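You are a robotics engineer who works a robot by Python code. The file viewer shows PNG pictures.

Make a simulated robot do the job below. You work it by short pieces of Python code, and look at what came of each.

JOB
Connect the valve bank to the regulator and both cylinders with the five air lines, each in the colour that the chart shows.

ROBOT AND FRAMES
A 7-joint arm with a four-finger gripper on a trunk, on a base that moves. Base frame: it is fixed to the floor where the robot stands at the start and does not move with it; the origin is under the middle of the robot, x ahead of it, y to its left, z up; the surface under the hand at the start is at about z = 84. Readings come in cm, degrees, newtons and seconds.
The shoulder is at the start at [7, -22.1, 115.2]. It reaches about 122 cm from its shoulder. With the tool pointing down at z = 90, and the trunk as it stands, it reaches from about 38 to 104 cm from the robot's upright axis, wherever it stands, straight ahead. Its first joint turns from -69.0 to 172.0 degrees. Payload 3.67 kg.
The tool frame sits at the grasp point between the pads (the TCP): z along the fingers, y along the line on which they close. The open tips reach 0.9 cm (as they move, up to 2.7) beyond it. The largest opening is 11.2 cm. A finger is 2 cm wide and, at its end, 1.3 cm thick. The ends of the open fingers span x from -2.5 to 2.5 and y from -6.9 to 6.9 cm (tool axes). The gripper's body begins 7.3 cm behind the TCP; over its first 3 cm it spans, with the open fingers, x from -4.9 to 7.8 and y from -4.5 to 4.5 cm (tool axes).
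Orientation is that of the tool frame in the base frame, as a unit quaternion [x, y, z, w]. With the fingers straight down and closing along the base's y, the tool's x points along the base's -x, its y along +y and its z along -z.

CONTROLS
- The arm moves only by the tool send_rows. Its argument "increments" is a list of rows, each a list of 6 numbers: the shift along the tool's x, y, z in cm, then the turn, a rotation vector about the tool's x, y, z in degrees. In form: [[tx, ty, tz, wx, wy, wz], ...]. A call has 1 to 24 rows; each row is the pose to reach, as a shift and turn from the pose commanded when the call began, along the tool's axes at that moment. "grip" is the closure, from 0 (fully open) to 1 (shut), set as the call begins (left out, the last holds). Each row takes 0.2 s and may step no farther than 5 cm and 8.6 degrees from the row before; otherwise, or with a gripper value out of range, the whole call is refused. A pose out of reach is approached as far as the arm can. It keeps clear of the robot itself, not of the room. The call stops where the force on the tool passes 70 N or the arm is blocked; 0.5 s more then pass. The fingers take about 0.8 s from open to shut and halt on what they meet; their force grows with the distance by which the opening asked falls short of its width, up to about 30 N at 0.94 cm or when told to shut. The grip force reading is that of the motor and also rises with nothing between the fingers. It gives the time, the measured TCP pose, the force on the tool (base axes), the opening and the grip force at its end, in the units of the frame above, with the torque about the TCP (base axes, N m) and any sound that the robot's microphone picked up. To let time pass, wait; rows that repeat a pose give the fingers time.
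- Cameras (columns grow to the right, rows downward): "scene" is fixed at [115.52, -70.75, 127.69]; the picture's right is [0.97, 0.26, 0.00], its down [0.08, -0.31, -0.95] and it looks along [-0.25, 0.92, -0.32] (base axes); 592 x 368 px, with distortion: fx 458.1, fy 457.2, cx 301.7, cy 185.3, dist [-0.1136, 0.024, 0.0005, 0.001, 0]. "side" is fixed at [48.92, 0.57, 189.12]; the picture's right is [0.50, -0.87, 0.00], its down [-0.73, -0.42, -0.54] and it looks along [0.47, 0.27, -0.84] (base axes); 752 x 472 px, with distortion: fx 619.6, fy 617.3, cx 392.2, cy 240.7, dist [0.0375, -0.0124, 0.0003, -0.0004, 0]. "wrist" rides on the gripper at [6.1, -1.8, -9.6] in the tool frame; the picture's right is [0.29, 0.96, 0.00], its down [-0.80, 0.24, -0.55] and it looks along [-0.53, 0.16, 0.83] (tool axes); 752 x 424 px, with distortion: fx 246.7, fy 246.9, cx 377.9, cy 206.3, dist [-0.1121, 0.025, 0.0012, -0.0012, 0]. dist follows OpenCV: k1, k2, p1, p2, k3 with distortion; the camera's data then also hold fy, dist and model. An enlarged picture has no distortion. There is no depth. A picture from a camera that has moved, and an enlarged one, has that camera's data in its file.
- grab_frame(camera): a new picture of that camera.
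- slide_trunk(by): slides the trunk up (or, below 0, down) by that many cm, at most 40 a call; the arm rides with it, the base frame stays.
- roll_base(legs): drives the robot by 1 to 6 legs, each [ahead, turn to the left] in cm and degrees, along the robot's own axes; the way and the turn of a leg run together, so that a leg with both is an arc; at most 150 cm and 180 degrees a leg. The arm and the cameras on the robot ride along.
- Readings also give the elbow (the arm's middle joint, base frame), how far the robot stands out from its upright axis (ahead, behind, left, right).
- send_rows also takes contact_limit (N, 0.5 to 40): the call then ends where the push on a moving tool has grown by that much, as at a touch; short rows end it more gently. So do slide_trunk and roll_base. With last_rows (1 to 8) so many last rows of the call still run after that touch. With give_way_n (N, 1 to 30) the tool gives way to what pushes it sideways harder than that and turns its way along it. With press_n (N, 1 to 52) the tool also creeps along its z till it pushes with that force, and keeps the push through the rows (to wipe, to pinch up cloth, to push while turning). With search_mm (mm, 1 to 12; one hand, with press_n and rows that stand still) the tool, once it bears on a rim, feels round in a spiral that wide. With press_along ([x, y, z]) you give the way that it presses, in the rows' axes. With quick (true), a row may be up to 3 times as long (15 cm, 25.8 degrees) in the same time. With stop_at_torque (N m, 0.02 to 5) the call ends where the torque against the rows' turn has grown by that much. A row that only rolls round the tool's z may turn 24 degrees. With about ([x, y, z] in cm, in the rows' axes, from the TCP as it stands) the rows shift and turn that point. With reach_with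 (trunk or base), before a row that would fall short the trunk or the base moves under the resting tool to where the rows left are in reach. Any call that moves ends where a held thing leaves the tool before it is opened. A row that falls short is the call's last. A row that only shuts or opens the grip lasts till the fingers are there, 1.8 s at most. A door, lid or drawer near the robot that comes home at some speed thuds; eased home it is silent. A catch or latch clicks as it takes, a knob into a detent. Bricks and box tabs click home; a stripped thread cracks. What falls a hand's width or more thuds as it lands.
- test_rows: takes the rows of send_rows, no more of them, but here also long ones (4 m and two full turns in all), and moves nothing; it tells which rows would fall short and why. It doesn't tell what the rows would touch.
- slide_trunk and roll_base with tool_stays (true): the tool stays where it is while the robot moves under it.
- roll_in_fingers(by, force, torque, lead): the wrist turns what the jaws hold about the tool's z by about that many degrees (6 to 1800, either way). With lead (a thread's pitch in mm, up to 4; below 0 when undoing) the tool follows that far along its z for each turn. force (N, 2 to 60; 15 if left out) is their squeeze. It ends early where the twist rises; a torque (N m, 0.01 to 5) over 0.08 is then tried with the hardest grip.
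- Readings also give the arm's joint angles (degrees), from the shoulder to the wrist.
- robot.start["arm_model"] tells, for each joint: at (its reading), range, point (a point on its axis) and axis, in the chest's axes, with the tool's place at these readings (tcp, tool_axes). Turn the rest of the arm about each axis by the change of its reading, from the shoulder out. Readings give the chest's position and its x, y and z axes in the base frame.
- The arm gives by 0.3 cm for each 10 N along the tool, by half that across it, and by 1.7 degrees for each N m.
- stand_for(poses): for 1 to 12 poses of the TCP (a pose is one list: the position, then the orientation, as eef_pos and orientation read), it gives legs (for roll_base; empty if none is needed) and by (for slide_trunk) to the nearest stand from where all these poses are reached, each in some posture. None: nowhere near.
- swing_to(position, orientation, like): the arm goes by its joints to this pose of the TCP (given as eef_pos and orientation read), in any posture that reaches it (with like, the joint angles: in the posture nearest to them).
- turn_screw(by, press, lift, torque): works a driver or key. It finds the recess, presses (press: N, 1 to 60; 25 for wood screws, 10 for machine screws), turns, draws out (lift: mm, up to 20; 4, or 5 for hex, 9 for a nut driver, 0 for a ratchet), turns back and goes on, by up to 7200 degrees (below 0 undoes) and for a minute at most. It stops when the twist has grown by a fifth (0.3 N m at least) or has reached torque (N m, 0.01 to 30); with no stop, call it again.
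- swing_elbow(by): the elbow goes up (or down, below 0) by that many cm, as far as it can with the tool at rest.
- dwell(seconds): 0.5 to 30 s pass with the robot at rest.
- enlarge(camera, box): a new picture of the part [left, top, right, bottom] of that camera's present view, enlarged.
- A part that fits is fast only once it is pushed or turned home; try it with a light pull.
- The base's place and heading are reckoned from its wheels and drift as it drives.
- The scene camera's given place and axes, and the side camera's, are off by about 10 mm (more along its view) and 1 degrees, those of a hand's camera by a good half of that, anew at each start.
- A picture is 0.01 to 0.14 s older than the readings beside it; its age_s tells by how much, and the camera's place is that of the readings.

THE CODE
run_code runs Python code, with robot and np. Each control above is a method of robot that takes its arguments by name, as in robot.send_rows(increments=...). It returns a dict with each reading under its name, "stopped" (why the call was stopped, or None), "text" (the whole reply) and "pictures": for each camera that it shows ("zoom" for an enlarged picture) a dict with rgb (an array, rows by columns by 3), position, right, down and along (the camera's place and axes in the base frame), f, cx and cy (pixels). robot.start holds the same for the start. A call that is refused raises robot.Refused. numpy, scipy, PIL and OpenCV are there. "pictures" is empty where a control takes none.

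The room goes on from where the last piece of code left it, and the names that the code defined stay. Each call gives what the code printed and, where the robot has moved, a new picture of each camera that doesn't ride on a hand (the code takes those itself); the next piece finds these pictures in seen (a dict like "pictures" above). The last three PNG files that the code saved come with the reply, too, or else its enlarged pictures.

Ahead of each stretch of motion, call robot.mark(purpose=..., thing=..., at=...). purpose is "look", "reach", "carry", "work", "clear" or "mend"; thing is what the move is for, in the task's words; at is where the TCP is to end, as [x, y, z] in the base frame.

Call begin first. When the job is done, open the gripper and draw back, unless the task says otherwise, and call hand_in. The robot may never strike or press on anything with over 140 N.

Request:
begin()

```text
The code runs in /workdir/runs/start0.
clock: 0.0
eef_pos: [63.55, -2.25, 113.02]
orientation: [0.0, 1.0, 0.0, -0.001]
wrist_force: [0.6, -0.4, 0.0]
torque: [0.02, -0.01, -0.01]
finger_gap: 11.23
gripper_force: 0.2
joint angles: [159.7, -1.0, 22.6, 110.5, -8.8, -50.7, 27.2]
elbow: [28.08, -19.52, 162.87]
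trunk travel left (down, up): [-60.0, 24.0]
robot x, y, heading: [0.01, -0.22, -0.1]
stands out: [70.3, 28.0, 30.0, 30.0]
chest position: [0.12, 0.05, 115.14]
chest axes: [[1.0, 0.0, -0.0001], [0.0, 1.0, 0.0002], [0.0001, -0.0002, 1.0]]
at 0 s; pictures: scene, side
```

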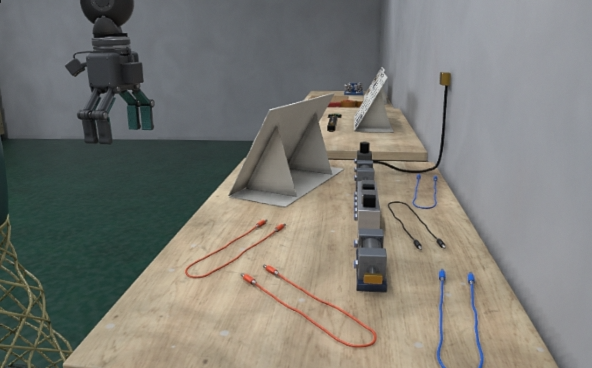

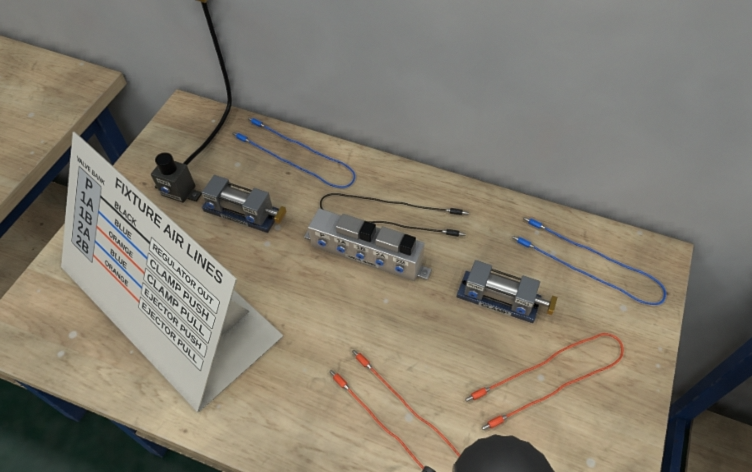

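```python
import numpy as np, cv2, json
from PIL import Image
print(robot.start.keys())
for k,v in robot.start.items():
    if k!='pictures': print(k, v)
for c,p in robot.start['pictures'].items():
    print(c, {k:(v if k!='rgb' else v.shape) for k,v in p.items()})
r=robot.enlarge(camera='side', box=[50,120,290,420])
r=robot.enlarge(camera='side', box=[140,130,300,250])
r=robot.enlarge(camera='side', box=[290,190,450,300])
print({k:(v if k!='rgb' else v.shape) for k,v in r['pictures']['zoom'].items()})
```

```text
dict_keys(['stopped', 'text', 'clock', 'eef_pos', 'orientation', 'wrist_force', 'torque', 'finger_gap', 'gripper_force', 'joint angles', 'elbow', 'trunk travel left (down, up)', 'robot x, y, heading', 'stands out', 'chest position', 'chest axes', 'pictures', 'arm_model'])
stopped None
text clock: 0.0
eef_pos: [63.55, -2.25, 113.02]
orientation: [0.0, 1.0, 0.0, -0.001]
wrist_force: [0.6, -0.4, 0.0]
torque: [0.02, -0.01, -0.01]
finger_gap: 11.23
gripper_force: 0.2
joint angles: [159.7, -1.0, 22.6, 110.5, -8.8, -50.7, 27.2]
elbow: [28.08, -19.52, 162.87]
trunk travel left (down, up): [-60.0, 24.0]
robot x, y, heading: [0.01, -0.22, -0.1]
stands out: [70.3, 28.0, 30.0, 30.0]
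chest position: [0.12, 0.05, 115.14]
chest axes: [[1.0, 0.0, -0.0001], [0.0, 1.0, 0.0002], [0.0001, -0.0002, 1.0]]
clock 0.0
eef_pos [63.55, -2.25, 113.02]
orientation [0.0, 1.0, 0.0, -0.001]
wrist_force [0.6, -0.4, 0.0]
torque [0.02, -0.01, -0.01]
finger_gap 11.23
gripper_force 0.2
joint angles [159.7, -1.0, 22.6, 110.5, -8.8, -50.7, 27.2]
elbow [28.08, -19.52, 162.87]
trunk travel left (down, up) [-60.0, 24.0]
robot x, y, heading [0.01, -0.22, -0.1]
stands out [70.3, 28.0, 30.0, 30.0]
chest position [0.12, 0.05, 115.14]
chest axes [[1.0, 0.0, -0.0001], [0.0, 1.0, 0.0002], [0.0001, -0.0002, 1.0]]
arm_model {'at': [159.7, -1.02, 22.57, 110.46, -8.76, -50.66, 27.16], 'range': [[-66.0, 170.0], [-23.0, 147.0], [-147.0, 147.0], [2.0, 144.0], [-164.0, 164.0], [-115.0, 115.0], [-172.0, 172.0]], 'point': [[6.98, -13.59, 0.01], [6.98, -22.13, 0.01], [12.39, -21.85, 14.64], [28.17, -19.79, 47.58], [41.03, -13.81, 40.64], [63.49, -2.28, 19.95], [63.49, -2.28, 14.45]], 'axis': [[0.0, -1.0, 0.0002], [0.9379, -0.0001, -0.3468], [0.3468, 0.018, 0.9378], [-0.3657, 0.9233, 0.1175], [0.688, 0.3532, -0.6339], [0.4569, -0.8895, 0.0002], [0.0002, -0.0001, -1.0]], 'slides': [False, False, False, False, False, False, False], 'tcp': [63.49, -2.28, -2.2], 'tool_axes': [[-1.0, -0.0004, -0.0002], [-0.0004, 1.0, -0.0001], [0.0002, -0.0001, -1.0]]}
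scene {'position': array([115.52, -70.75, 127.69]), 'right': array([0.9658, 0.2593, 0.    ]), 'down': array([ 0.0824, -0.3071, -0.9481]), 'along': array([-0.2458,  0.9157, -0.3179]), 'f': 458.1, 'cx': 301.7, 'cy': 185.3, 'fy': 457.2, 'dist': array([-0.1136,  0.024 ,  0.0005,  0.001 ,  0.    ]), 'model': 'radial', 'age_s': 0.069, 'rgb': (368, 592, 3)}
wrist {'position': array([ 57.43,  -4.25, 122.58]), 'right': array([-0.2897,  0.9571, -0.    ]), 'down': array([0.7971, 0.2413, 0.5537]), 'along': array([ 0.53  ,  0.1603, -0.8327]), 'f': 246.7, 'cx': 377.9, 'cy': 206.3, 'fy': 246.9, 'dist': array([-0.1121,  0.025 ,  0.0012, -0.0012,  0.    ]), 'model': 'radial', 'age_s': 0.022, 'rgb': (424, 752, 3)}
side {'position': array([ 48.92,   0.57, 189.12]), 'right': array([ 0.4967, -0.8679,  0.    ]), 'down': array([-0.7288, -0.4171, -0.5431]), 'along': array([ 0.4714,  0.2698, -0.8397]), 'f': 619.6, 'cx': 392.2, 'cy': 240.7, 'fy': 617.3, 'dist': array([ 0.0375, -0.0124,  0.0003, -0.0004,  0.    ]), 'model': 'radial', 'age_s': 0.123, 'rgb': (472, 752, 3)}
{'position': array([ 48.92,   0.57, 189.12]), 'right': array([ 0.4967, -0.8679,  0.    ]), 'down': array([-0.7288, -0.4171, -0.5431]), 'along': array([ 0.4714,  0.2698, -0.8397]), 'f': 2647.0, 'cx': 470.5, 'cy': 217.3, 'age_s': 0.123, 'rgb': (472, 752, 3)}
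at 0 s; pictures: 002_zoom.png, 003_zoom.png, 004_zoom.png
```

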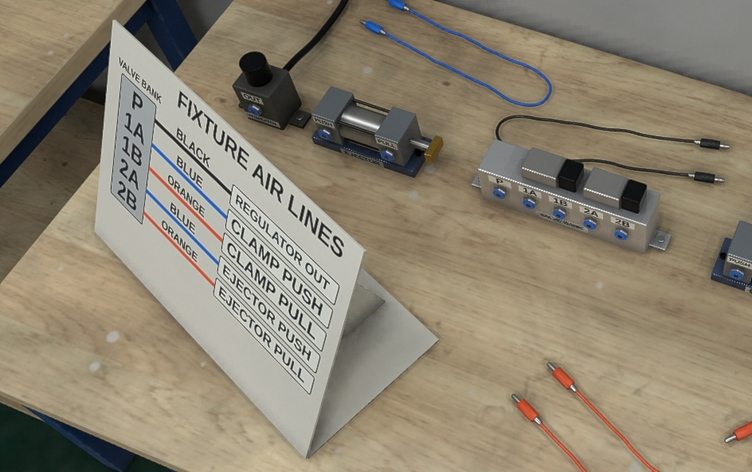

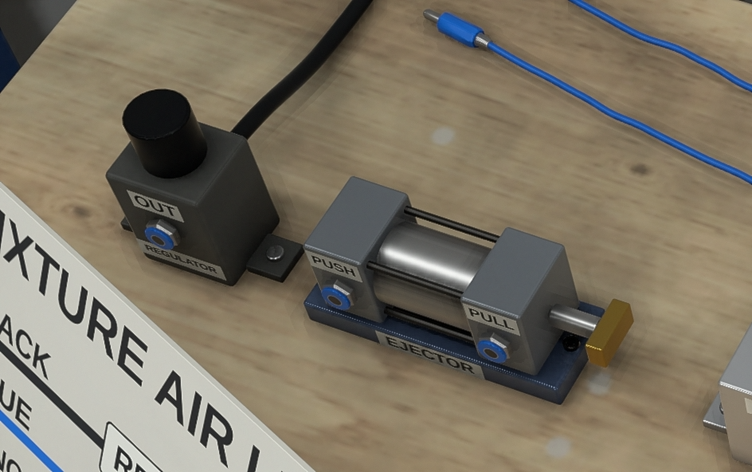

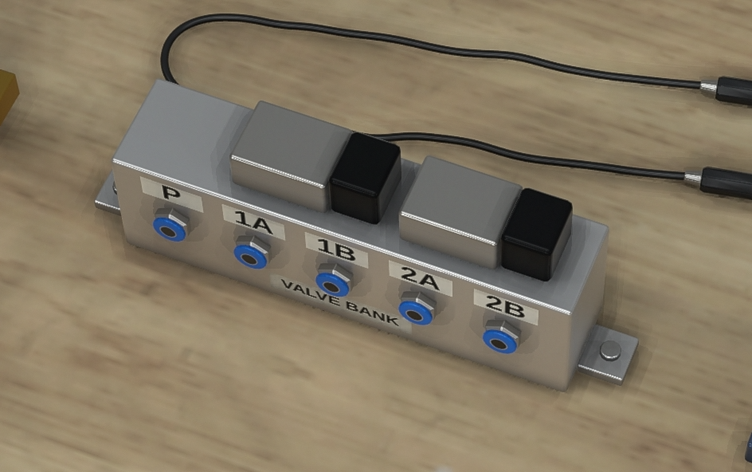

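```python
r=robot.enlarge(camera='side', box=[60,150,230,370])
r=robot.enlarge(camera='side', box=[440,240,580,340])
r=robot.enlarge(camera='side', box=[310,330,530,470])
```

```text
at 0 s; pictures: 005_zoom.png, 006_zoom.png, 007_zoom.png
```

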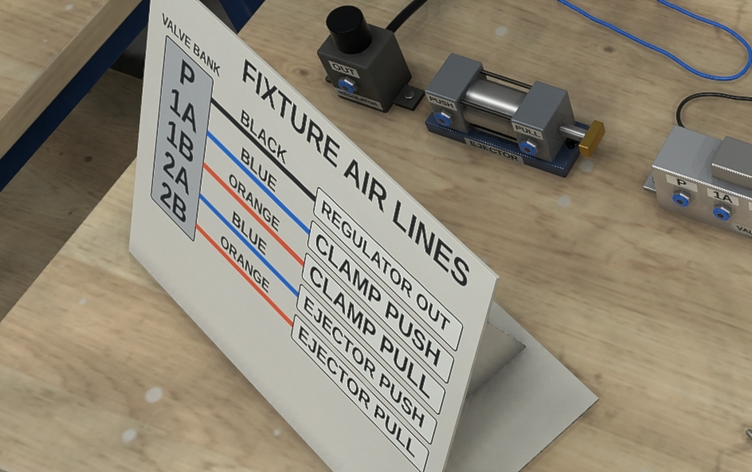

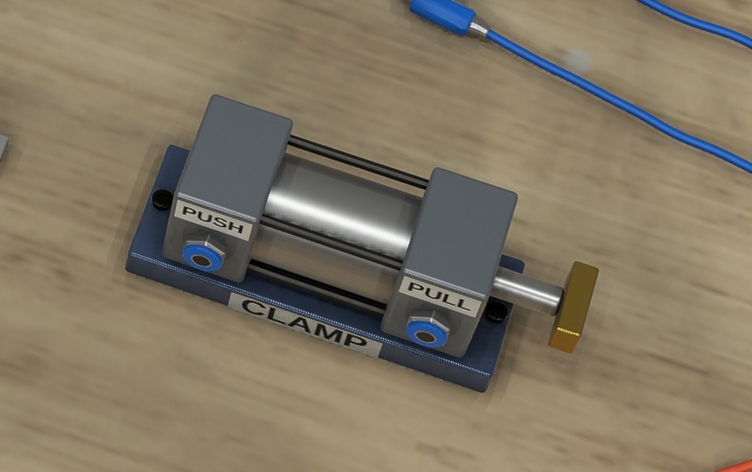

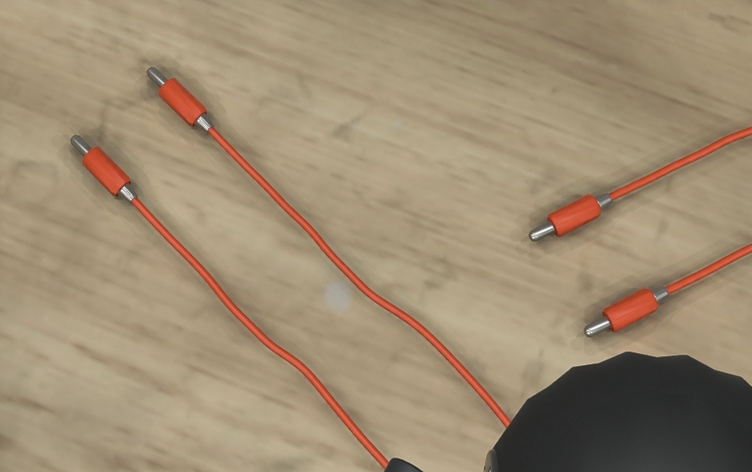

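```python
r=robot.enlarge(camera='scene', box=[320,130,480,300])
r=robot.enlarge(camera='scene', box=[170,200,390,360])
w=robot.grab_frame(camera='wrist')
Image.fromarray(w['pictures']['wrist']['rgb']).save('w0.png')
```

```text
at 0 s; pictures: w0.png
```

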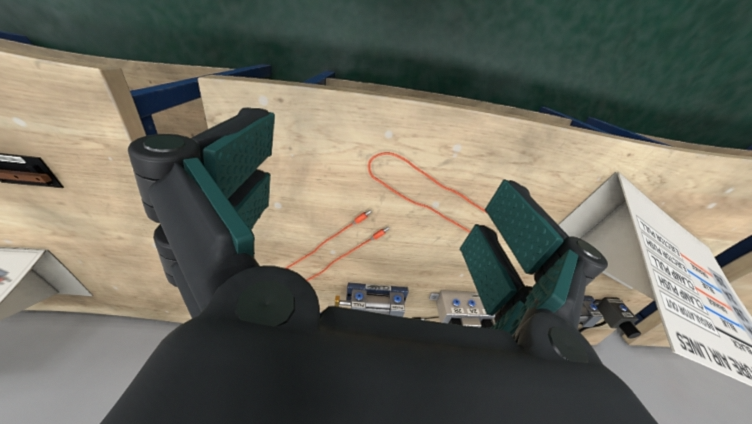

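```python
r1=robot.enlarge(camera='scene', box=[320,130,480,300])
r2=robot.enlarge(camera='scene', box=[170,200,390,360])
r3=robot.enlarge(camera='scene', box=[20,0,200,160])
```

```text
at 0 s; pictures: 011_zoom.png, 012_zoom.png, 013_zoom.png
```

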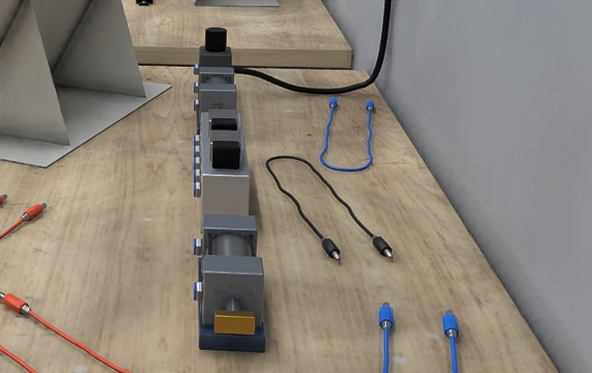

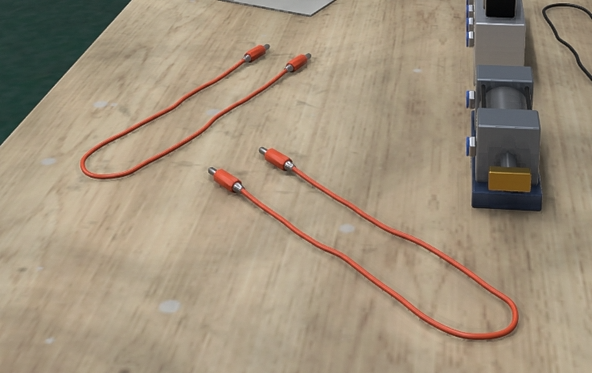

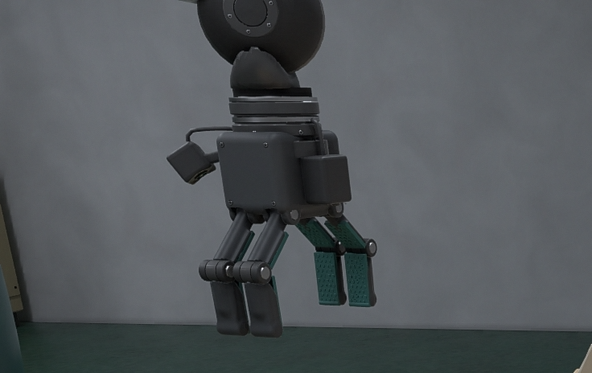

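```python
from scipy.spatial.transform import Rotation as Rot
from scipy.optimize import least_squares
import os
def Rcam(p): return np.array([p['right'],p['down'],p['along']],float)
def Kd(p):
    K=np.array([[p['f'],0,p['cx']],[0,p.get('fy',p['f']),p['cy']],[0,0,1.]])
    d=np.array(p.get('dist',np.zeros(5)),float)
    return K,d
def norm_xy(p,uv):
    K,d=Kd(p)
    uv=np.array(uv,float).reshape(-1,1,2)
    return cv2.undistortPointsIter(uv,K,d,None,None,(cv2.TERM_CRITERIA_COUNT|cv2.TERM_CRITERIA_EPS,100,1e-10)).reshape(-1,2)
def ray(p,uv):
    n=norm_xy(p,uv)[0]
    v=Rcam(p).T@np.array([n[0],n[1],1.]); return np.array(p['position'],float), v/np.linalg.norm(v)
def onz(p,uv,z):
    o,v=ray(p,uv); return o+v*(z-o[2])/v[2]
def proj(p,X):
    X=np.array(X,float).reshape(-1,3)
    Xc=(X-p['position'])@Rcam(p).T
    K,d=Kd(p)
    uv,_=cv2.projectPoints(Xc,np.zeros(3),np.zeros(3),K,d)
    return uv.reshape(-1,2)
def tri(rays):
    A=np.zeros((3,3));b=np.zeros(3)
    for o,v in rays:
        M=np.eye(3)-np.outer(v,v);A+=M;b+=M@o
    X=np.linalg.solve(A,b)
    return X,[np.linalg.norm((np.eye(3)-np.outer(v,v))@(X-o)) for o,v in rays]
S0=robot.start['pictures']['side']; C0=robot.start['pictures']['scene']; W0=robot.start['pictures']['wrist']
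pts={'o1a':((336,378),(260,225)),'o1b':((362,358),(279,228)),'o2a':((478,394),(271,270)),'o2b':((494,422),(249,279)),
'b2a':((525,243),(442,275)),'b2b':((536,224),(472,278)),'k1':((452,233),(417,243)),'k2':((456,212),(441,243)),
'b1a':((243,138),(418,178)),'b1b':((258,123),(435,179)),'clampPull':((519,311),(356,262)),'clampPush':((471,294),(356,243))}
for k,(a,b) in pts.items():
    X,e=tri([ray(S0,a),ray(C0,b)])
    print(k,X.round(1),np.round(e,2),onz(S0,a,84.6).round(1),onz(C0,b,84.6).round(1))
for k,a in {'reg':(165,190),'ejPush':(213,207),'ejPull':(252,220),'P':(322,242),'1A':(341,249),'1B':(360,255),'2A':(380,262),'2B':(399,269),'clampPull':(519,311),'clampPush':(471,294)}.items():
    print(k,onz(S0,a,87.5).round(1))
for k,a in {'chartbase':(62,268),'cb2':(197,411),'cb3':(283,337),'tabc1':(179,90),'tabc2':(692,243)}.items():
    print(k,onz(S0,a,84).round(1))
print(tri([ray(S0,(73,132)),ray(C0,(333,94))]),tri([ray(S0,(236,278)),ray(C0,(269,109))]))
```

```text
o1a [78.2 29.  81.7] [0.35 0.35] [77.7 28.4 84.6] [80.4 22.4 84.6]
o1b [83.7 26.8 82.4] [0.17 0.17] [83.2 26.4 84.6] [85.2 21.9 84.6]
o2a [88.4  5.8 82.6] [0.21 0.21] [87.5  5.6 84.6] [89.8  2.6 84.6]
o2b [85.4  1.3 82.5] [0.26 0.26] [84.5  1.2 84.6] [86.9 -1.7 84.6]
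b2a [121.5  11.   83.2] [0.22 0.22] [120.3  10.8  84.6] [121.5   8.8  84.6]
b2b [127.1  10.9  83.3] [0.33 0.33] [125.7  10.7  84.6] [127.    9.   84.6]
k1 [116.4  25.   83. ] [0.15 0.15] [115.2  24.6  84.6] [116.5  21.9  84.6]
k2 [121.7  26.7  82.9] [0.15 0.15] [120.3  26.2  84.6] [121.6  23.1  84.6]
b1a [115.8  78.3  82.3] [0.45 0.45] [114.9  76.9  84.6] [115.5  69.8  84.6]
b1b [121.3  78.   82.5] [0.39 0.39] [120.3  76.7  84.6] [120.7  70.1  84.6]
clampPull [105.1   5.9  86.5] [0.42 0.42] [105.7   5.8  84.6] [105.   10.   84.6]
clampPush [103.9  15.   86.2] [0.23 0.23] [104.5  15.1  84.6] [103.7  18.6  84.6]
reg [93.6 79.8 87.5]
ejPush [95.1 68.6 87.5]
ejPull [96.4 59.9 87.5]
P [98.9 44.9 87.5]
1A [99.4 40.9 87.5]
1B [100.   37.   87.5]
2A [100.6  32.8  87.5]
2B [101.   28.9  87.5]
clampPull [104.2   5.7  87.5]
clampPush [103.   14.7  87.5]
chartbase [70.5 86.9 84. ]
cb2 [61.3 46.  84. ]
cb3 [79.7 41.2 84. ]
tabc1 [120.   99.7  84. ]
tabc2 [137.3 -18.   84. ]
(array([ 85.51250743,  85.06914402, 108.24592445]), [np.float64(0.8484721529029919), np.float64(0.8484721529030236)]) (array([ 76.43010137,  42.95781235, 108.81730026]), [np.float64(0.35637504957616206), np.float64(0.35637504957613864)])
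at 0 s; pictures: none, as the robot has not moved
```

```python
import time
def zoom(cam,box):
    return robot.enlarge(camera=cam,box=[int(b) for b in box])['pictures']['zoom']
def mosaic(cam,W,H,nx,ny):
    T=[]
    for j in range(ny):
        for i in range(nx):
            w=W/nx;h=H/ny
            T.append(zoom(cam,[max(0,i*w-6),max(0,j*h-6),min(W,(i+1)*w+6),min(H,(j+1)*h+6)]))
    return T
t=time.time()
TS=mosaic('side',752,472,4,4); print(time.time()-t)
def ortho(T,z,x0,x1,y0,y1,s,grid=10):
    # picture up = +x, left = +y
    xs=np.arange(x1,x0,-1/s); ys=np.arange(y1,y0,-1/s)
    X,Y=np.meshgrid(xs,ys,indexing='ij'); P=np.stack([X,Y,np.full_like(X,z)],-1)
    out=np.zeros(X.shape+(3,),np.uint8)
    for p in T:
        Pc=(P-p['position'])@Rcam(p).T
        xn=Pc[...,0]/Pc[...,2]; yn=Pc[...,1]/Pc[...,2]
        ok=Pc[...,2]>0
        if 'dist' in p:
            k1,k2,p1,p2,k3=p['dist']; r2=xn*xn+yn*yn; f=1+k1*r2+k2*r2*r2; ok&=r2<5
            xn,yn=xn*f+2*p1*xn*yn+p2*(r2+2*xn*xn), yn*f+p1*(r2+2*yn*yn)+2*p2*xn*yn
        u=(p['f']*xn+p['cx']).astype(np.float32); v=(p.get('fy',p['f'])*yn+p['cy']).astype(np.float32)
        h,w=p['rgb'].shape[:2]
        m=ok&(u>0)&(u<w-1)&(v>0)&(v<h-1)
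        im=cv2.remap(np.ascontiguousarray(p['rgb']),u,v,cv2.INTER_LINEAR); out[m]=im[m]
    if grid:
        ov=out.copy()
        for x in np.arange(np.ceil(x0/grid)*grid,x1,grid):
            r=int(round((x1-x)*s)); cv2.line(ov,(0,r),(out.shape[1],r),(255,255,255),1); cv2.putText(out,'%g'%x,(2,r-2),0,0.45,(255,255,0),1);cv2.putText(ov,'%g'%x,(2,r-2),0,0.45,(255,255,0),1)
        for y in np.arange(np.ceil(y0/grid)*grid,y1,grid):
            c=int(round((y1-y)*s)); cv2.line(ov,(c,0),(c,out.shape[0]),(255,255,255),1); cv2.putText(out,'%g'%y,(c+2,12),0,0.45,(255,255,0),1);cv2.putText(ov,'%g'%y,(c+2,12),0,0.45,(255,255,0),1)
        out=cv2.addWeighted(out,0.7,ov,0.3,0)
    return out
def save(im,name): Image.fromarray(np.ascontiguousarray(im)).save(name)
save(ortho(TS,84,35,145,-35,110,9),'top_side.png')
save(ortho([C0],84,35,145,-35,110,7),'top_scene.png')
save(ortho([W0],84,35,145,-35,110,7),'top_wrist.png')
```

```text
10.009039640426636
at 0 s; pictures: top_side.png, top_scene.png, top_wrist.png
```

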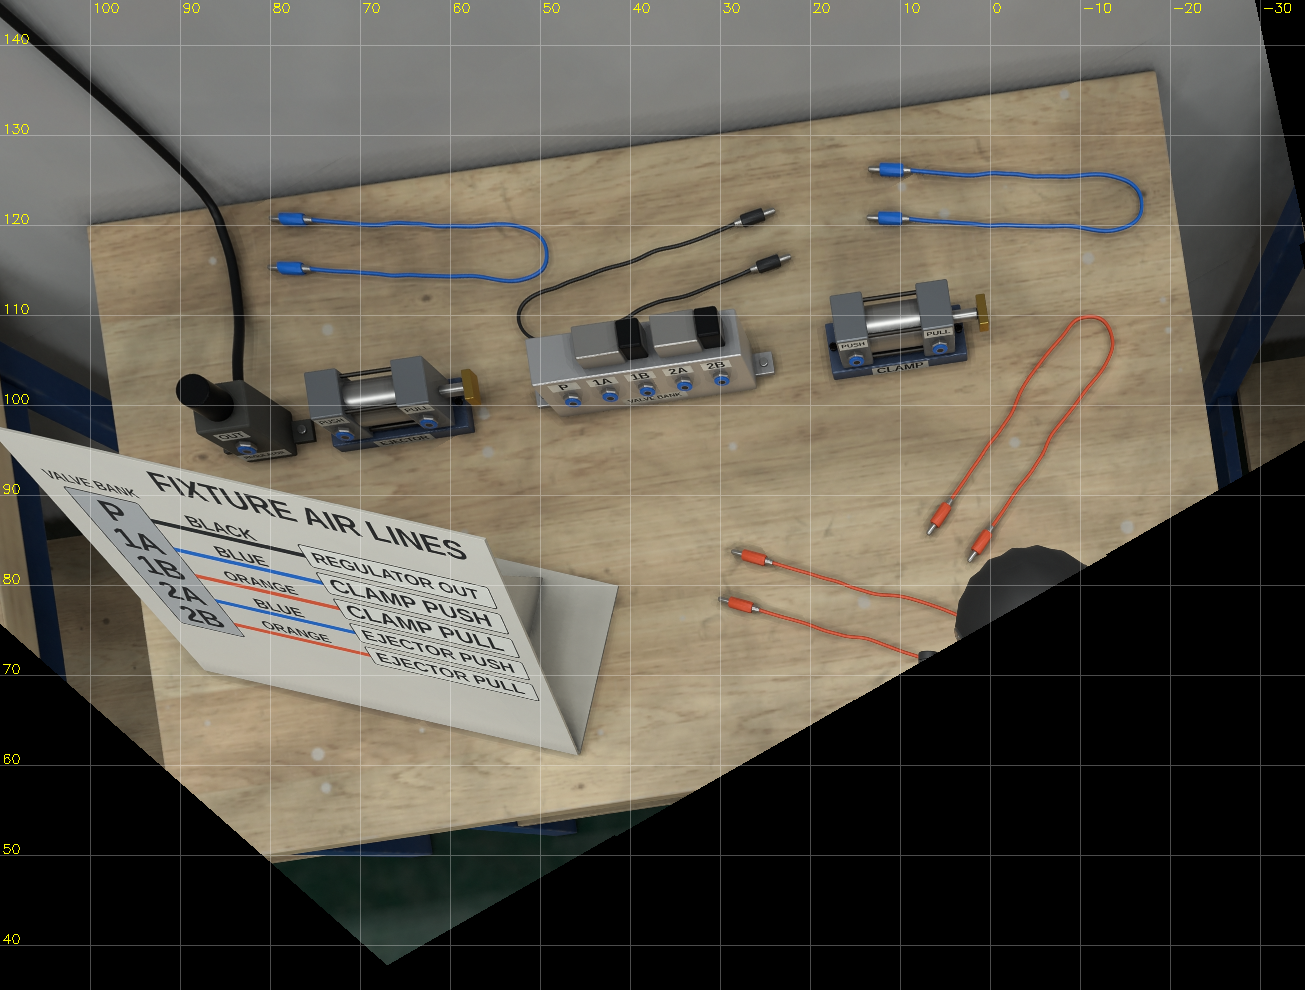

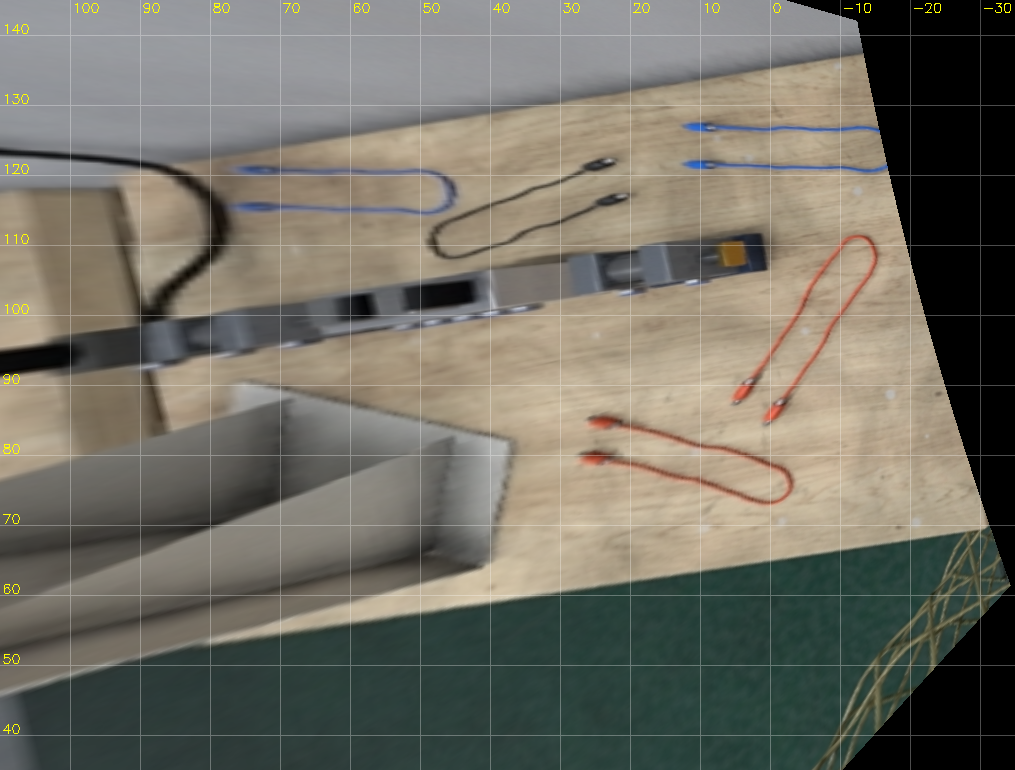

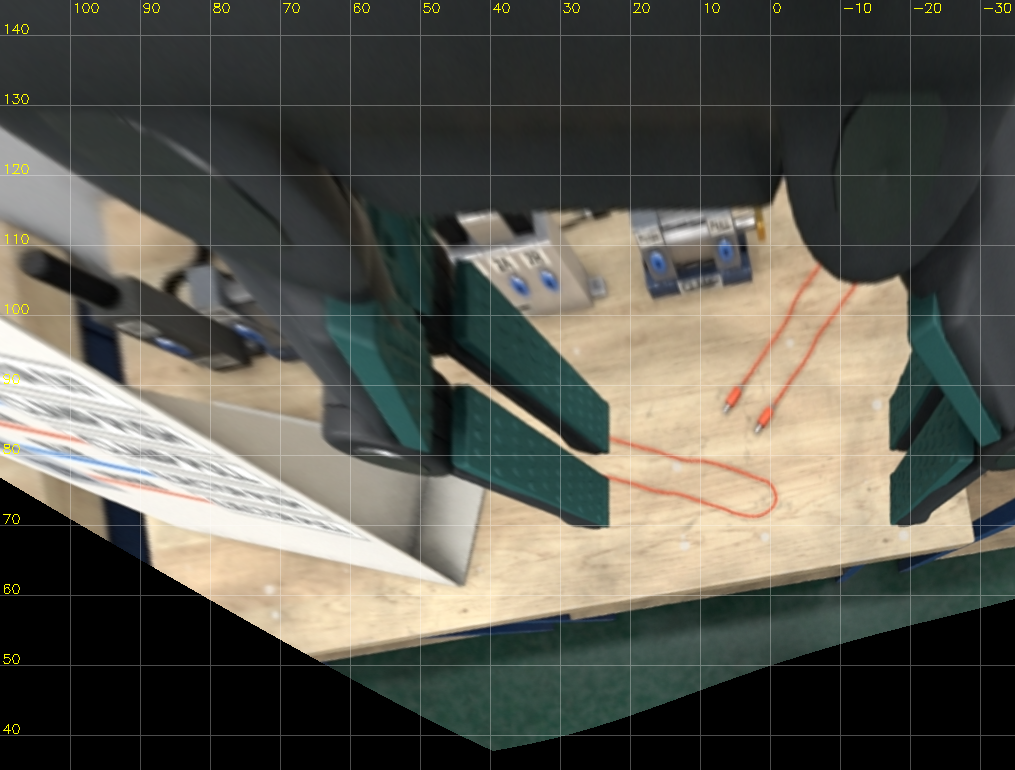

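```python
TC=mosaic('scene',592,368,4,4)
TW0=mosaic('wrist',752,424,4,3)
save(ortho(TC,83,45,140,-35,100,9),'top_scene.png')
save(ortho(TW0,84,45,125,-35,100,9),'top_wrist.png')
import pickle
pickle.dump((TS,TC,TW0),open('start_mos.pkl','wb'))
z=zoom('scene',[55,60,175,150]); save(z['rgb'],'grip_scene.png'); ZG0=z
print({k:(v if k!='rgb' else v.shape) for k,v in TW0[0].items()})
```

```text
{'position': array([ 57.43,  -4.25, 122.58]), 'right': array([-0.2897,  0.9571, -0.    ]), 'down': array([0.7971, 0.2413, 0.5537]), 'along': array([ 0.53  ,  0.1603, -0.8327]), 'f': 603.2, 'cx': 1090.1, 'cy': 575.9, 'age_s': 0.022, 'rgb': (421, 752, 3)}
at 0 s; pictures: top_scene.png, top_wrist.png, grip_scene.png
```

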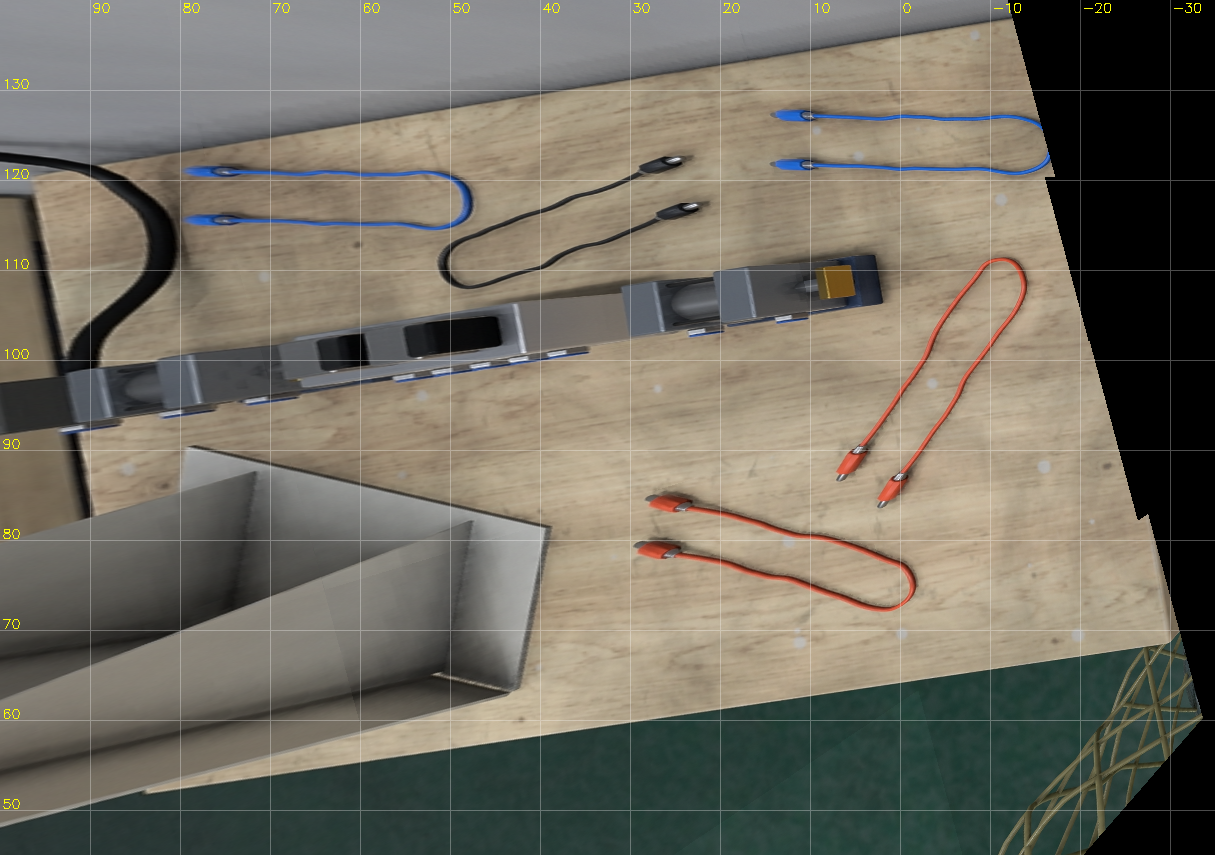

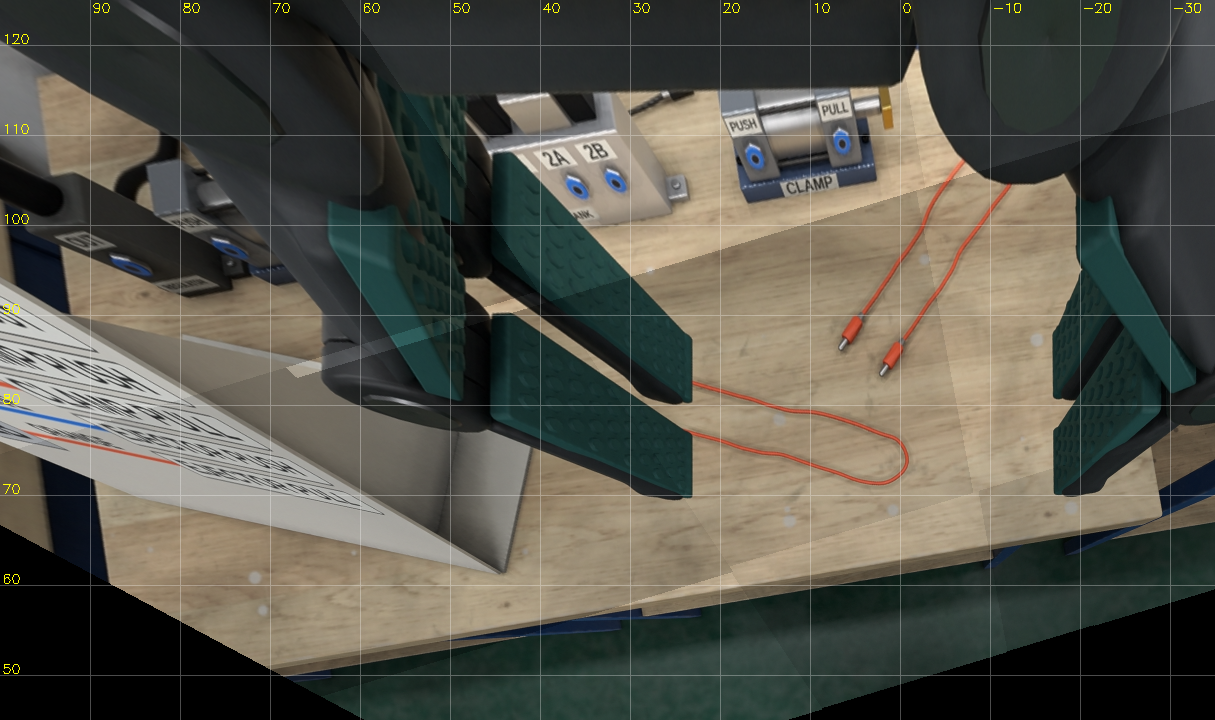

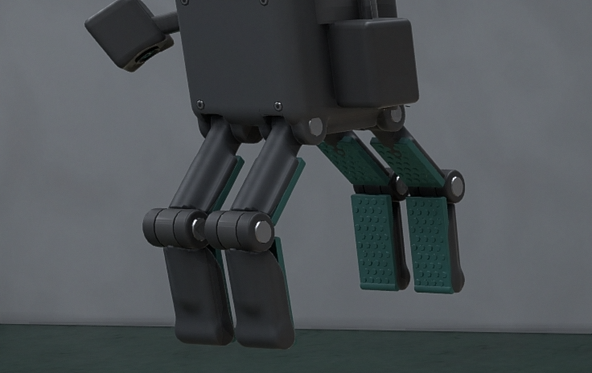

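```python
def fixp(p,c):
    R=Rcam(p); R2=Rot.from_rotvec(np.radians(c[3:6])).as_matrix()@R
    q=dict(p); q['position']=np.array(p['position'],float)+R.T@np.array(c[:3]); q['right'],q['down'],q['along']=R2; return q
def nrm(p,X):
    Xc=Rcam(p)@(np.array(X,float)-p['position']); return Xc[:2]/Xc[2]
def o_side(c,r): return ('side',nrm(S0,[145-r/9,110-c/9,84]))
def o_scene(c,r): return ('scene',nrm(C0,[140-r/9,100-c/9,83]))
def o_wr(c,r): return ('wrist',nrm(W0,[125-r/9,100-c/9,84]))
tab=[[o_side(1064,95),o_scene(975,36)],[o_side(1127,527),o_scene(1044,467),o_wr(1037,340)],[o_side(1015,442),o_scene(932,383),o_wr(924,259)],
[o_side(738,448),o_scene(657,388),o_wr(650,270)],[o_side(487,453),o_scene(421,396)],[o_side(327,329),o_scene(264,276)],[o_side(426,298),o_scene(357,245)],
[o_side(318,754),o_wr(254,578)],[o_side(326,787),o_wr(262,609)],[o_scene(799,642),o_wr(790,520)],[o_scene(902,633),o_wr(893,510)],[o_scene(1078,634),o_wr(1071,508)],[o_scene(1171,643),o_wr(1162,516)]]
free=[[o_wr(842,143),o_side(940,348)],[o_wr(755,158),o_side(855,360)],[o_wr(615,181),o_side(721,379)],[o_wr(577,187),o_side(683,385)],[o_wr(131,265),o_side(246,447)],[o_wr(229,249),o_side(343,434)]]
P0=np.array(robot.start['eef_pos']); R0=Rot.from_quat(robot.start['orientation'])
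known=[(P0+R0.apply([1.5,5.615,0.9]),('scene',norm_xy(ZG0,(379,290.5))[0])),(P0+R0.apply([-1.5,5.615,0.9]),('scene',norm_xy(ZG0,(433.5,293.5))[0]))]
NOM={'side':S0,'scene':C0,'wrist':W0}
def nray(p,n):
    v=Rcam(p).T@np.array([n[0],n[1],1.]); return np.array(p['position']),v/np.linalg.norm(v)
def res0(x,tab,free,show=False):
    cs={'side':x[0:6],'scene':x[6:12],'wrist':x[12:18]}; zt=x[18]
    cam={k:fixp(NOM[k],cs[k]) for k in cs}; r=[]
    for ob in tab:
        ps=[]
        for k,n in ob:
            o,v=nray(cam[k],n); ps.append((o+v*(zt-o[2])/v[2])[:2])
        ps=np.array(ps); r+=list((ps-ps.mean(0)).ravel()/0.07)
    for ob in free:
        X,e=tri([nray(cam[k],n) for k,n in ob]); r+=list(np.array(e)/0.07)
        if show: print(X.round(2),np.round(e,2))
    for X,(k,n) in known: r+=list((nrm(cam[k],X)-n)*90/0.15)
    r+=list(x[0:6]/[.6,.6,1,.6,.6,.6])+list(x[6:12]/[.6,.6,1,.6,.6,.6])+list(x[12:18]/[.3,.3,.5,.35,.35,.35])+[(zt-84)/1.]
    return np.array(r)
x=np.zeros(19);x[18]=84
s=least_squares(res0,x,args=(tab,free),loss='soft_l1'); x=s.x
print(x.round(2)); print(np.round(res0(x,tab,free,True),1))
CAL={'side':x[0:6],'scene':x[6:12],'wrist':x[12:18]}; ZT=x[18]
```

```text
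[ 1.200e-01 -5.100e-01  7.300e-01  1.000e-02 -2.000e-02  5.900e-01
  1.000e-01 -7.600e-01  1.500e-01 -5.100e-01  2.400e-01 -2.800e-01
  1.300e-01  5.900e-01 -3.700e-01 -8.000e-02 -2.000e-02 -5.200e-01
  8.408e+01]
[105.29   5.63  87.57] [0. 0.]
[103.98  14.68  87.46] [0.05 0.05]
[101.7   29.01  87.58] [0. 0.]
[101.09  33.01  87.56] [0.09 0.09]
[93.86 79.61 87.5 ] [0.06 0.06]
[95.36 69.3  87.5 ] [0.05 0.05]
[ 0.3  0.2 -0.3 -0.2  0.2  0.3 -0.8  0.3  0.6 -0.6  0.3 -0.5 -0.1  0.1
 -0.2  0.4 -1.6 -4.5  1.8  4.  -0.3  0.5 -0.3  0.5  0.3 -0.5  0.   0.3
 -0.  -0.3  0.2 -0.3 -0.2  0.3  0.2  0.2 -0.2 -0.2 -0.5 -0.1  0.5  0.1
 -0.8  0.3  0.8 -0.3 -0.  -0.3  0.   0.3  0.2  0.4 -0.2 -0.4  0.7 -1.6
 -0.7  1.6  0.   0.   0.8  0.8  0.   0.   1.3  1.3  0.8  0.8  0.7  0.7
  0.2 -0.3  0.3 -0.3  0.2 -0.9  0.7  0.  -0.   1.   0.2 -1.3  0.1 -0.8
  0.4 -0.5  0.4  2.  -0.7 -0.2 -0.1 -1.5  0.1]
at 0 s; pictures: none, as the robot has not moved
```

```python
def woodmask(im):
    f=im.astype(np.float32)+1; r,g,b=f[...,0],f[...,1],f[...,2]
    m=(r>90)&(r/b>1.15)&(r/g<1.3)&(r/g>1.03)&(r/b<1.9)
    return m
def hp(im,s):
    m=woodmask(im); m=cv2.erode(cv2.morphologyEx(m.astype(np.uint8),cv2.MORPH_CLOSE,np.ones((3,3),np.uint8)),np.ones((int(s*0.7)|1,)*2,np.uint8)).astype(np.float32)
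    g=np.log(im.astype(np.float32).mean(2)+5)
    a=cv2.GaussianBlur(g*m,(0,0),0.08*s)/(cv2.GaussianBlur(m,(0,0),0.08*s)+1e-6)
    b=cv2.GaussianBlur(g*m,(0,0),0.6*s)/(cv2.GaussianBlur(m,(0,0),0.6*s)+1e-6)
    return np.clip((a-b),-0.08,0.08)*m,m
def match(TA,TB,z,box,s=10,half=2.5,search=0.8,step=3,thr=0.55):
    x0,x1,y0,y1=box
    A,ma=hp(ortho(TA,z,*box,s,0),s); B,mb=hp(ortho(TB,z,*box,s,0),s)
    h=int(half*s);d=int(search*s);out=[]
    for r in range(h+d,A.shape[0]-h-d,int(step*s)):
        for c in range(h+d,A.shape[1]-h-d,int(step*s)):
            if (ma[r-h:r+h,c-h:c+h]*mb[r-h:r+h,c-h:c+h]).mean()<0.75: continue
            m=cv2.matchTemplate(A[r-h-d:r+h+d,c-h-d:c+h+d],B[r-h:r+h,c-h:c+h],cv2.TM_CCOEFF_NORMED)
            i,j=np.unravel_index(m.argmax(),m.shape)
            if m[i,j]<thr or i in(0,m.shape[0]-1) or j in (0,m.shape[1]-1): continue
            di=0.5*(m[i-1,j]-m[i+1,j])/(m[i-1,j]-2*m[i,j]+m[i+1,j]); dj=0.5*(m[i,j-1]-m[i,j+1])/(m[i,j-1]-2*m[i,j]+m[i,j+1])
            out.append(([x1-(r-d+i+di)/s,y1-(c-d+j+dj)/s,z],[x1-r/s,y1-c/s,z],m[i,j]))
    return out
MOS={'side':TS,'scene':TC,'wrist':TW0}
for it in range(2):
    F={k:[fixp(p,CAL[k]) for p in MOS[k]] for k in MOS}; tab2=[]
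    for a,b in [('side','scene'),('side','wrist'),('scene','wrist')]:
        M=match(F[a],F[b],ZT,(48,138,-30,100),step=4)
        D=np.array([np.subtract(m[0],m[1]) for m in M]); print(a,b,len(M),D.mean(0).round(3),D.std(0).round(3))
        tab2+=[[(a,nrm(F[a][0],m[0])),(b,nrm(F[b][0],m[1]))] for m in M]
    s=least_squares(res0,x,args=(tab2,free),loss='soft_l1'); x=s.x
    CAL={'side':x[0:6],'scene':x[6:12],'wrist':x[12:18]}; ZT=x[18]
np.set_printoptions(suppress=True,linewidth=160)
print(x.round(2)); _=res0(x,tab2,free,True)
F={k:[fixp(p,CAL[k]) for p in MOS[k]] for k in MOS}
za=zoom('scene',[220,80,360,210]); save(za['rgb'],'a.png')
zb=zoom('side',[40,110,300,420]); save(zb['rgb'],'b.png')
zc=zoom('scene',[350,40,500,200]); save(zc['rgb'],'c.png')
```

```text
side scene 171 [0.012 0.05  0.   ] [0.031 0.079 0.   ]
side wrist 88 [0.034 0.072 0.   ] [0.111 0.109 0.   ]
scene wrist 86 [0.011 0.003 0.   ] [0.108 0.148 0.   ]
side scene 169 [-0.001  0.006  0.   ] [0.011 0.032 0.   ]
side wrist 92 [-0.002 -0.002  0.   ] [0.026 0.062 0.   ]
scene wrist 92 [ 0.008 -0.003  0.   ] [0.019 0.046 0.   ]
[ 0.29  0.04  0.96 -0.23 -0.03  0.59  0.13 -0.77  0.06 -0.49  0.23 -0.33  0.07  0.05 -0.28  0.59 -0.   -0.59 84.12]
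[105.12   5.48  87.91] [0.01 0.01]
[103.81  14.47  87.84] [0.04 0.04]
[101.51  28.71  88.03] [0.01 0.01]
[100.9   32.68  88.02] [0.07 0.07]
[93.7  78.89 88.09] [0.06 0.06]
[95.19 68.67 88.07] [0.05 0.05]
at 0 s; pictures: a.png, b.png, c.png
```

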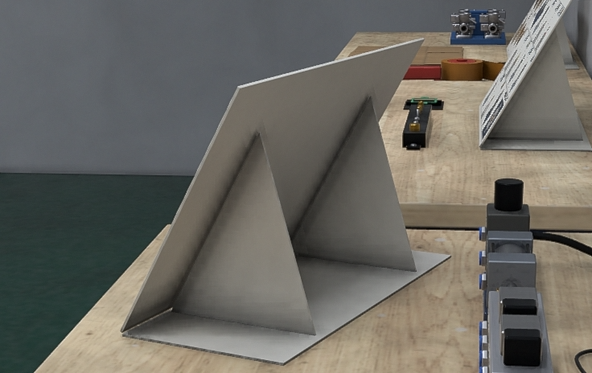

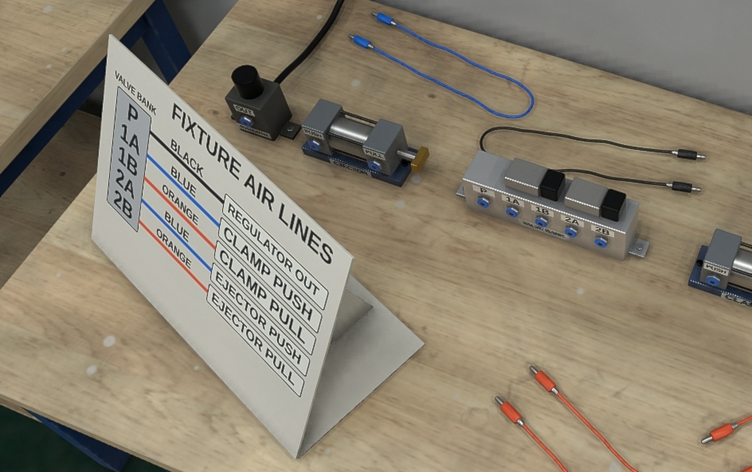

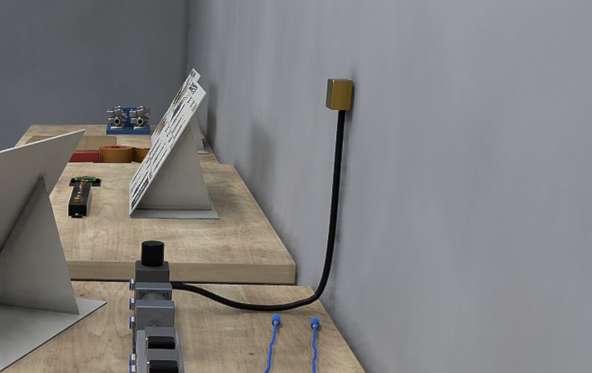

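```python
A=fixp(za,CAL['scene']);B=fixp(zb,CAL['side']);Cc=fixp(zc,CAL['scene'])
def T2(a,b,pa=A,pb=B):
    X,e=tri([ray(pa,a),ray(pb,b)]); return X.round(2),np.round(e,2)
print('top near',T2((238,86),(353,258)))
print('top far',T2((423,40),(110,35)))
print('base near front',T2((122,334),(298,458)))
print('base near back',T2((284,364),(424,344)))
print('base far back',onz(A,(451,255),ZT+.1).round(2))
print('base far front',onz(B,(92,239),ZT+.1).round(2))
print('gusset feet',onz(A,(315,334),ZT+.2).round(2),onz(A,(415,270),ZT+.2).round(2))
print('knob top',T2((508,181),(244,75)))
Sf=fixp(S0,CAL['side']); Cf=fixp(C0,CAL['scene'])
print('table back',onz(Sf,(179,90),ZT).round(2),onz(Sf,(692,243),ZT).round(2),onz(Cc,(309,286),ZT).round(2),onz(Cc,(365,372),ZT).round(2))
zd=zoom('side',[150,0,290,170]); save(zd['rgb'],'a.png')
ze=zoom('side',[640,200,752,472]); save(ze['rgb'],'b.png')
zf=zoom('scene',[420,55,470,100]); save(zf['rgb'],'c.png')
```

```text
top near (array([ 76.47,  41.67, 110.55]), array([0.03, 0.03]))
top far (array([ 85.45,  82.71, 110.24]), array([0.02, 0.02]))
base near front (array([62.11, 44.86, 84.37]), array([0.01, 0.01]))
base near back (array([80.55, 40.94, 84.22]), array([0.06, 0.06]))
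base far back [89.43 82.31 84.22]
base far front [70.9  86.01 84.22]
gusset feet [81.19 49.79 84.32] [86.49 74.59 84.32]
knob top (array([96.48, 79.2 , 94.56]), array([0.04, 0.04]))
table back [119.85  99.18  84.12] [138.4  -17.55  84.12] [119.74  99.58  84.12] [126.35  58.68  84.12]
at 0 s; pictures: a.png, b.png, c.png
```

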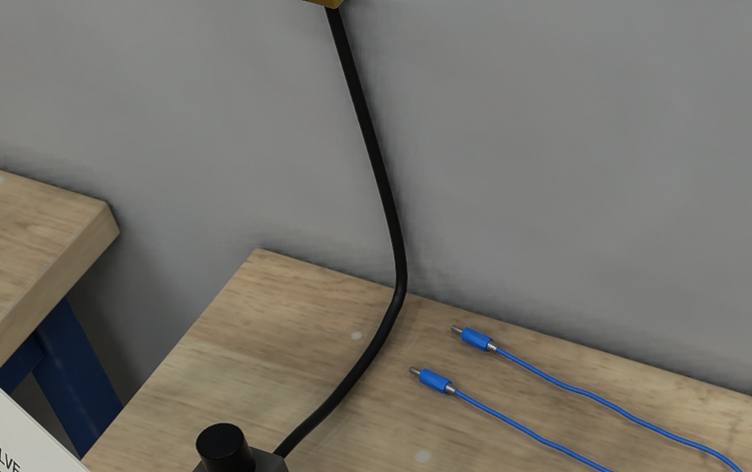

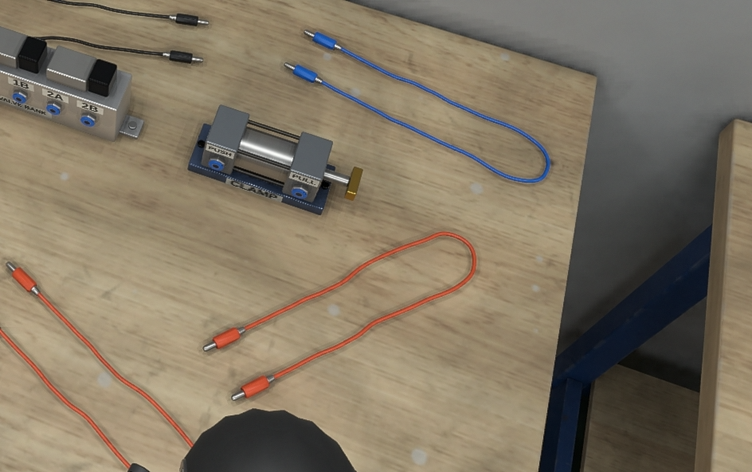

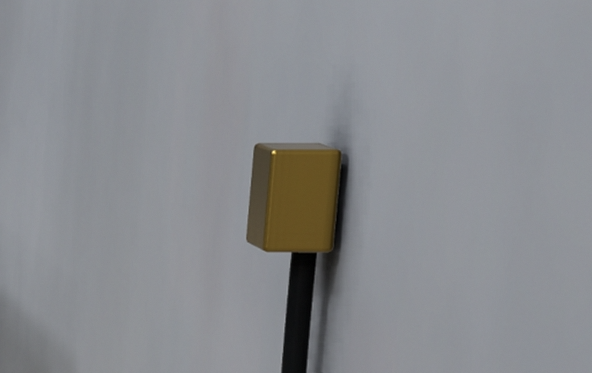

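```python
D_=fixp(zd,CAL['side']);Ff=fixp(zf,CAL['scene'])
print('brass front-near-bottom',T2((266,251),(334,8),Ff,D_))
print('hose bend',T2((317,296),(403,275),Cc,D_))
TH=np.radians(9.0); U=np.array([np.cos(TH),np.sin(TH),0]); V=np.array([-np.sin(TH),np.cos(TH),0])
def uvz(X): X=np.array(X); return np.array([X@U,X@V,X[2]])
print('back edge u',uvz([119.85,99.18,84]),uvz([138.4,-17.55,84]))
X,_=T2((266,251),(334,8),Ff,D_); print(uvz(X))
o,v=ray(Ff,(334,250)); t=(uvz(X)[1]-o@V)/(v@V); print('brass back',uvz(o+t*v))
def zat(cam,X,half,P=None):
    P=P or {'side':Sf,'scene':Cf}[cam]
    u,v=proj(P,X)[0]; H,W=P['rgb'].shape[:2]; hw=half; hh=half*H/W
    return zoom(cam,[max(0,u-hw),max(0,v-hh),min(W,u+hw),min(H,v+hh)])
zp=zat('side',[84,27,84.7],25); save(zp['rgb'],'a.png'); print(zp['f'])
zq=zat('side',[103.8,14.5,88],25); save(zq['rgb'],'b.png')
zr=zat('scene',[105,8,88],30); save(zr['rgb'],'c.png');print(zr['f'])
```

```text
brass front-near-bottom (array([120.23,  82.31, 114.01]), array([0.03, 0.03]))
hose bend (array([120.97,  84.3 ,  86.97]), array([0.46, 0.46]))
back edge u [133.88961786  79.21025899  84.        ] [133.95064148 -38.98446034  84.        ]
[131.62589001  62.48851158 114.01      ]
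brass back [134.26898622  62.48851158 114.07733727]
9138.5
4474.7
at 0 s; pictures: a.png, b.png, c.png
```

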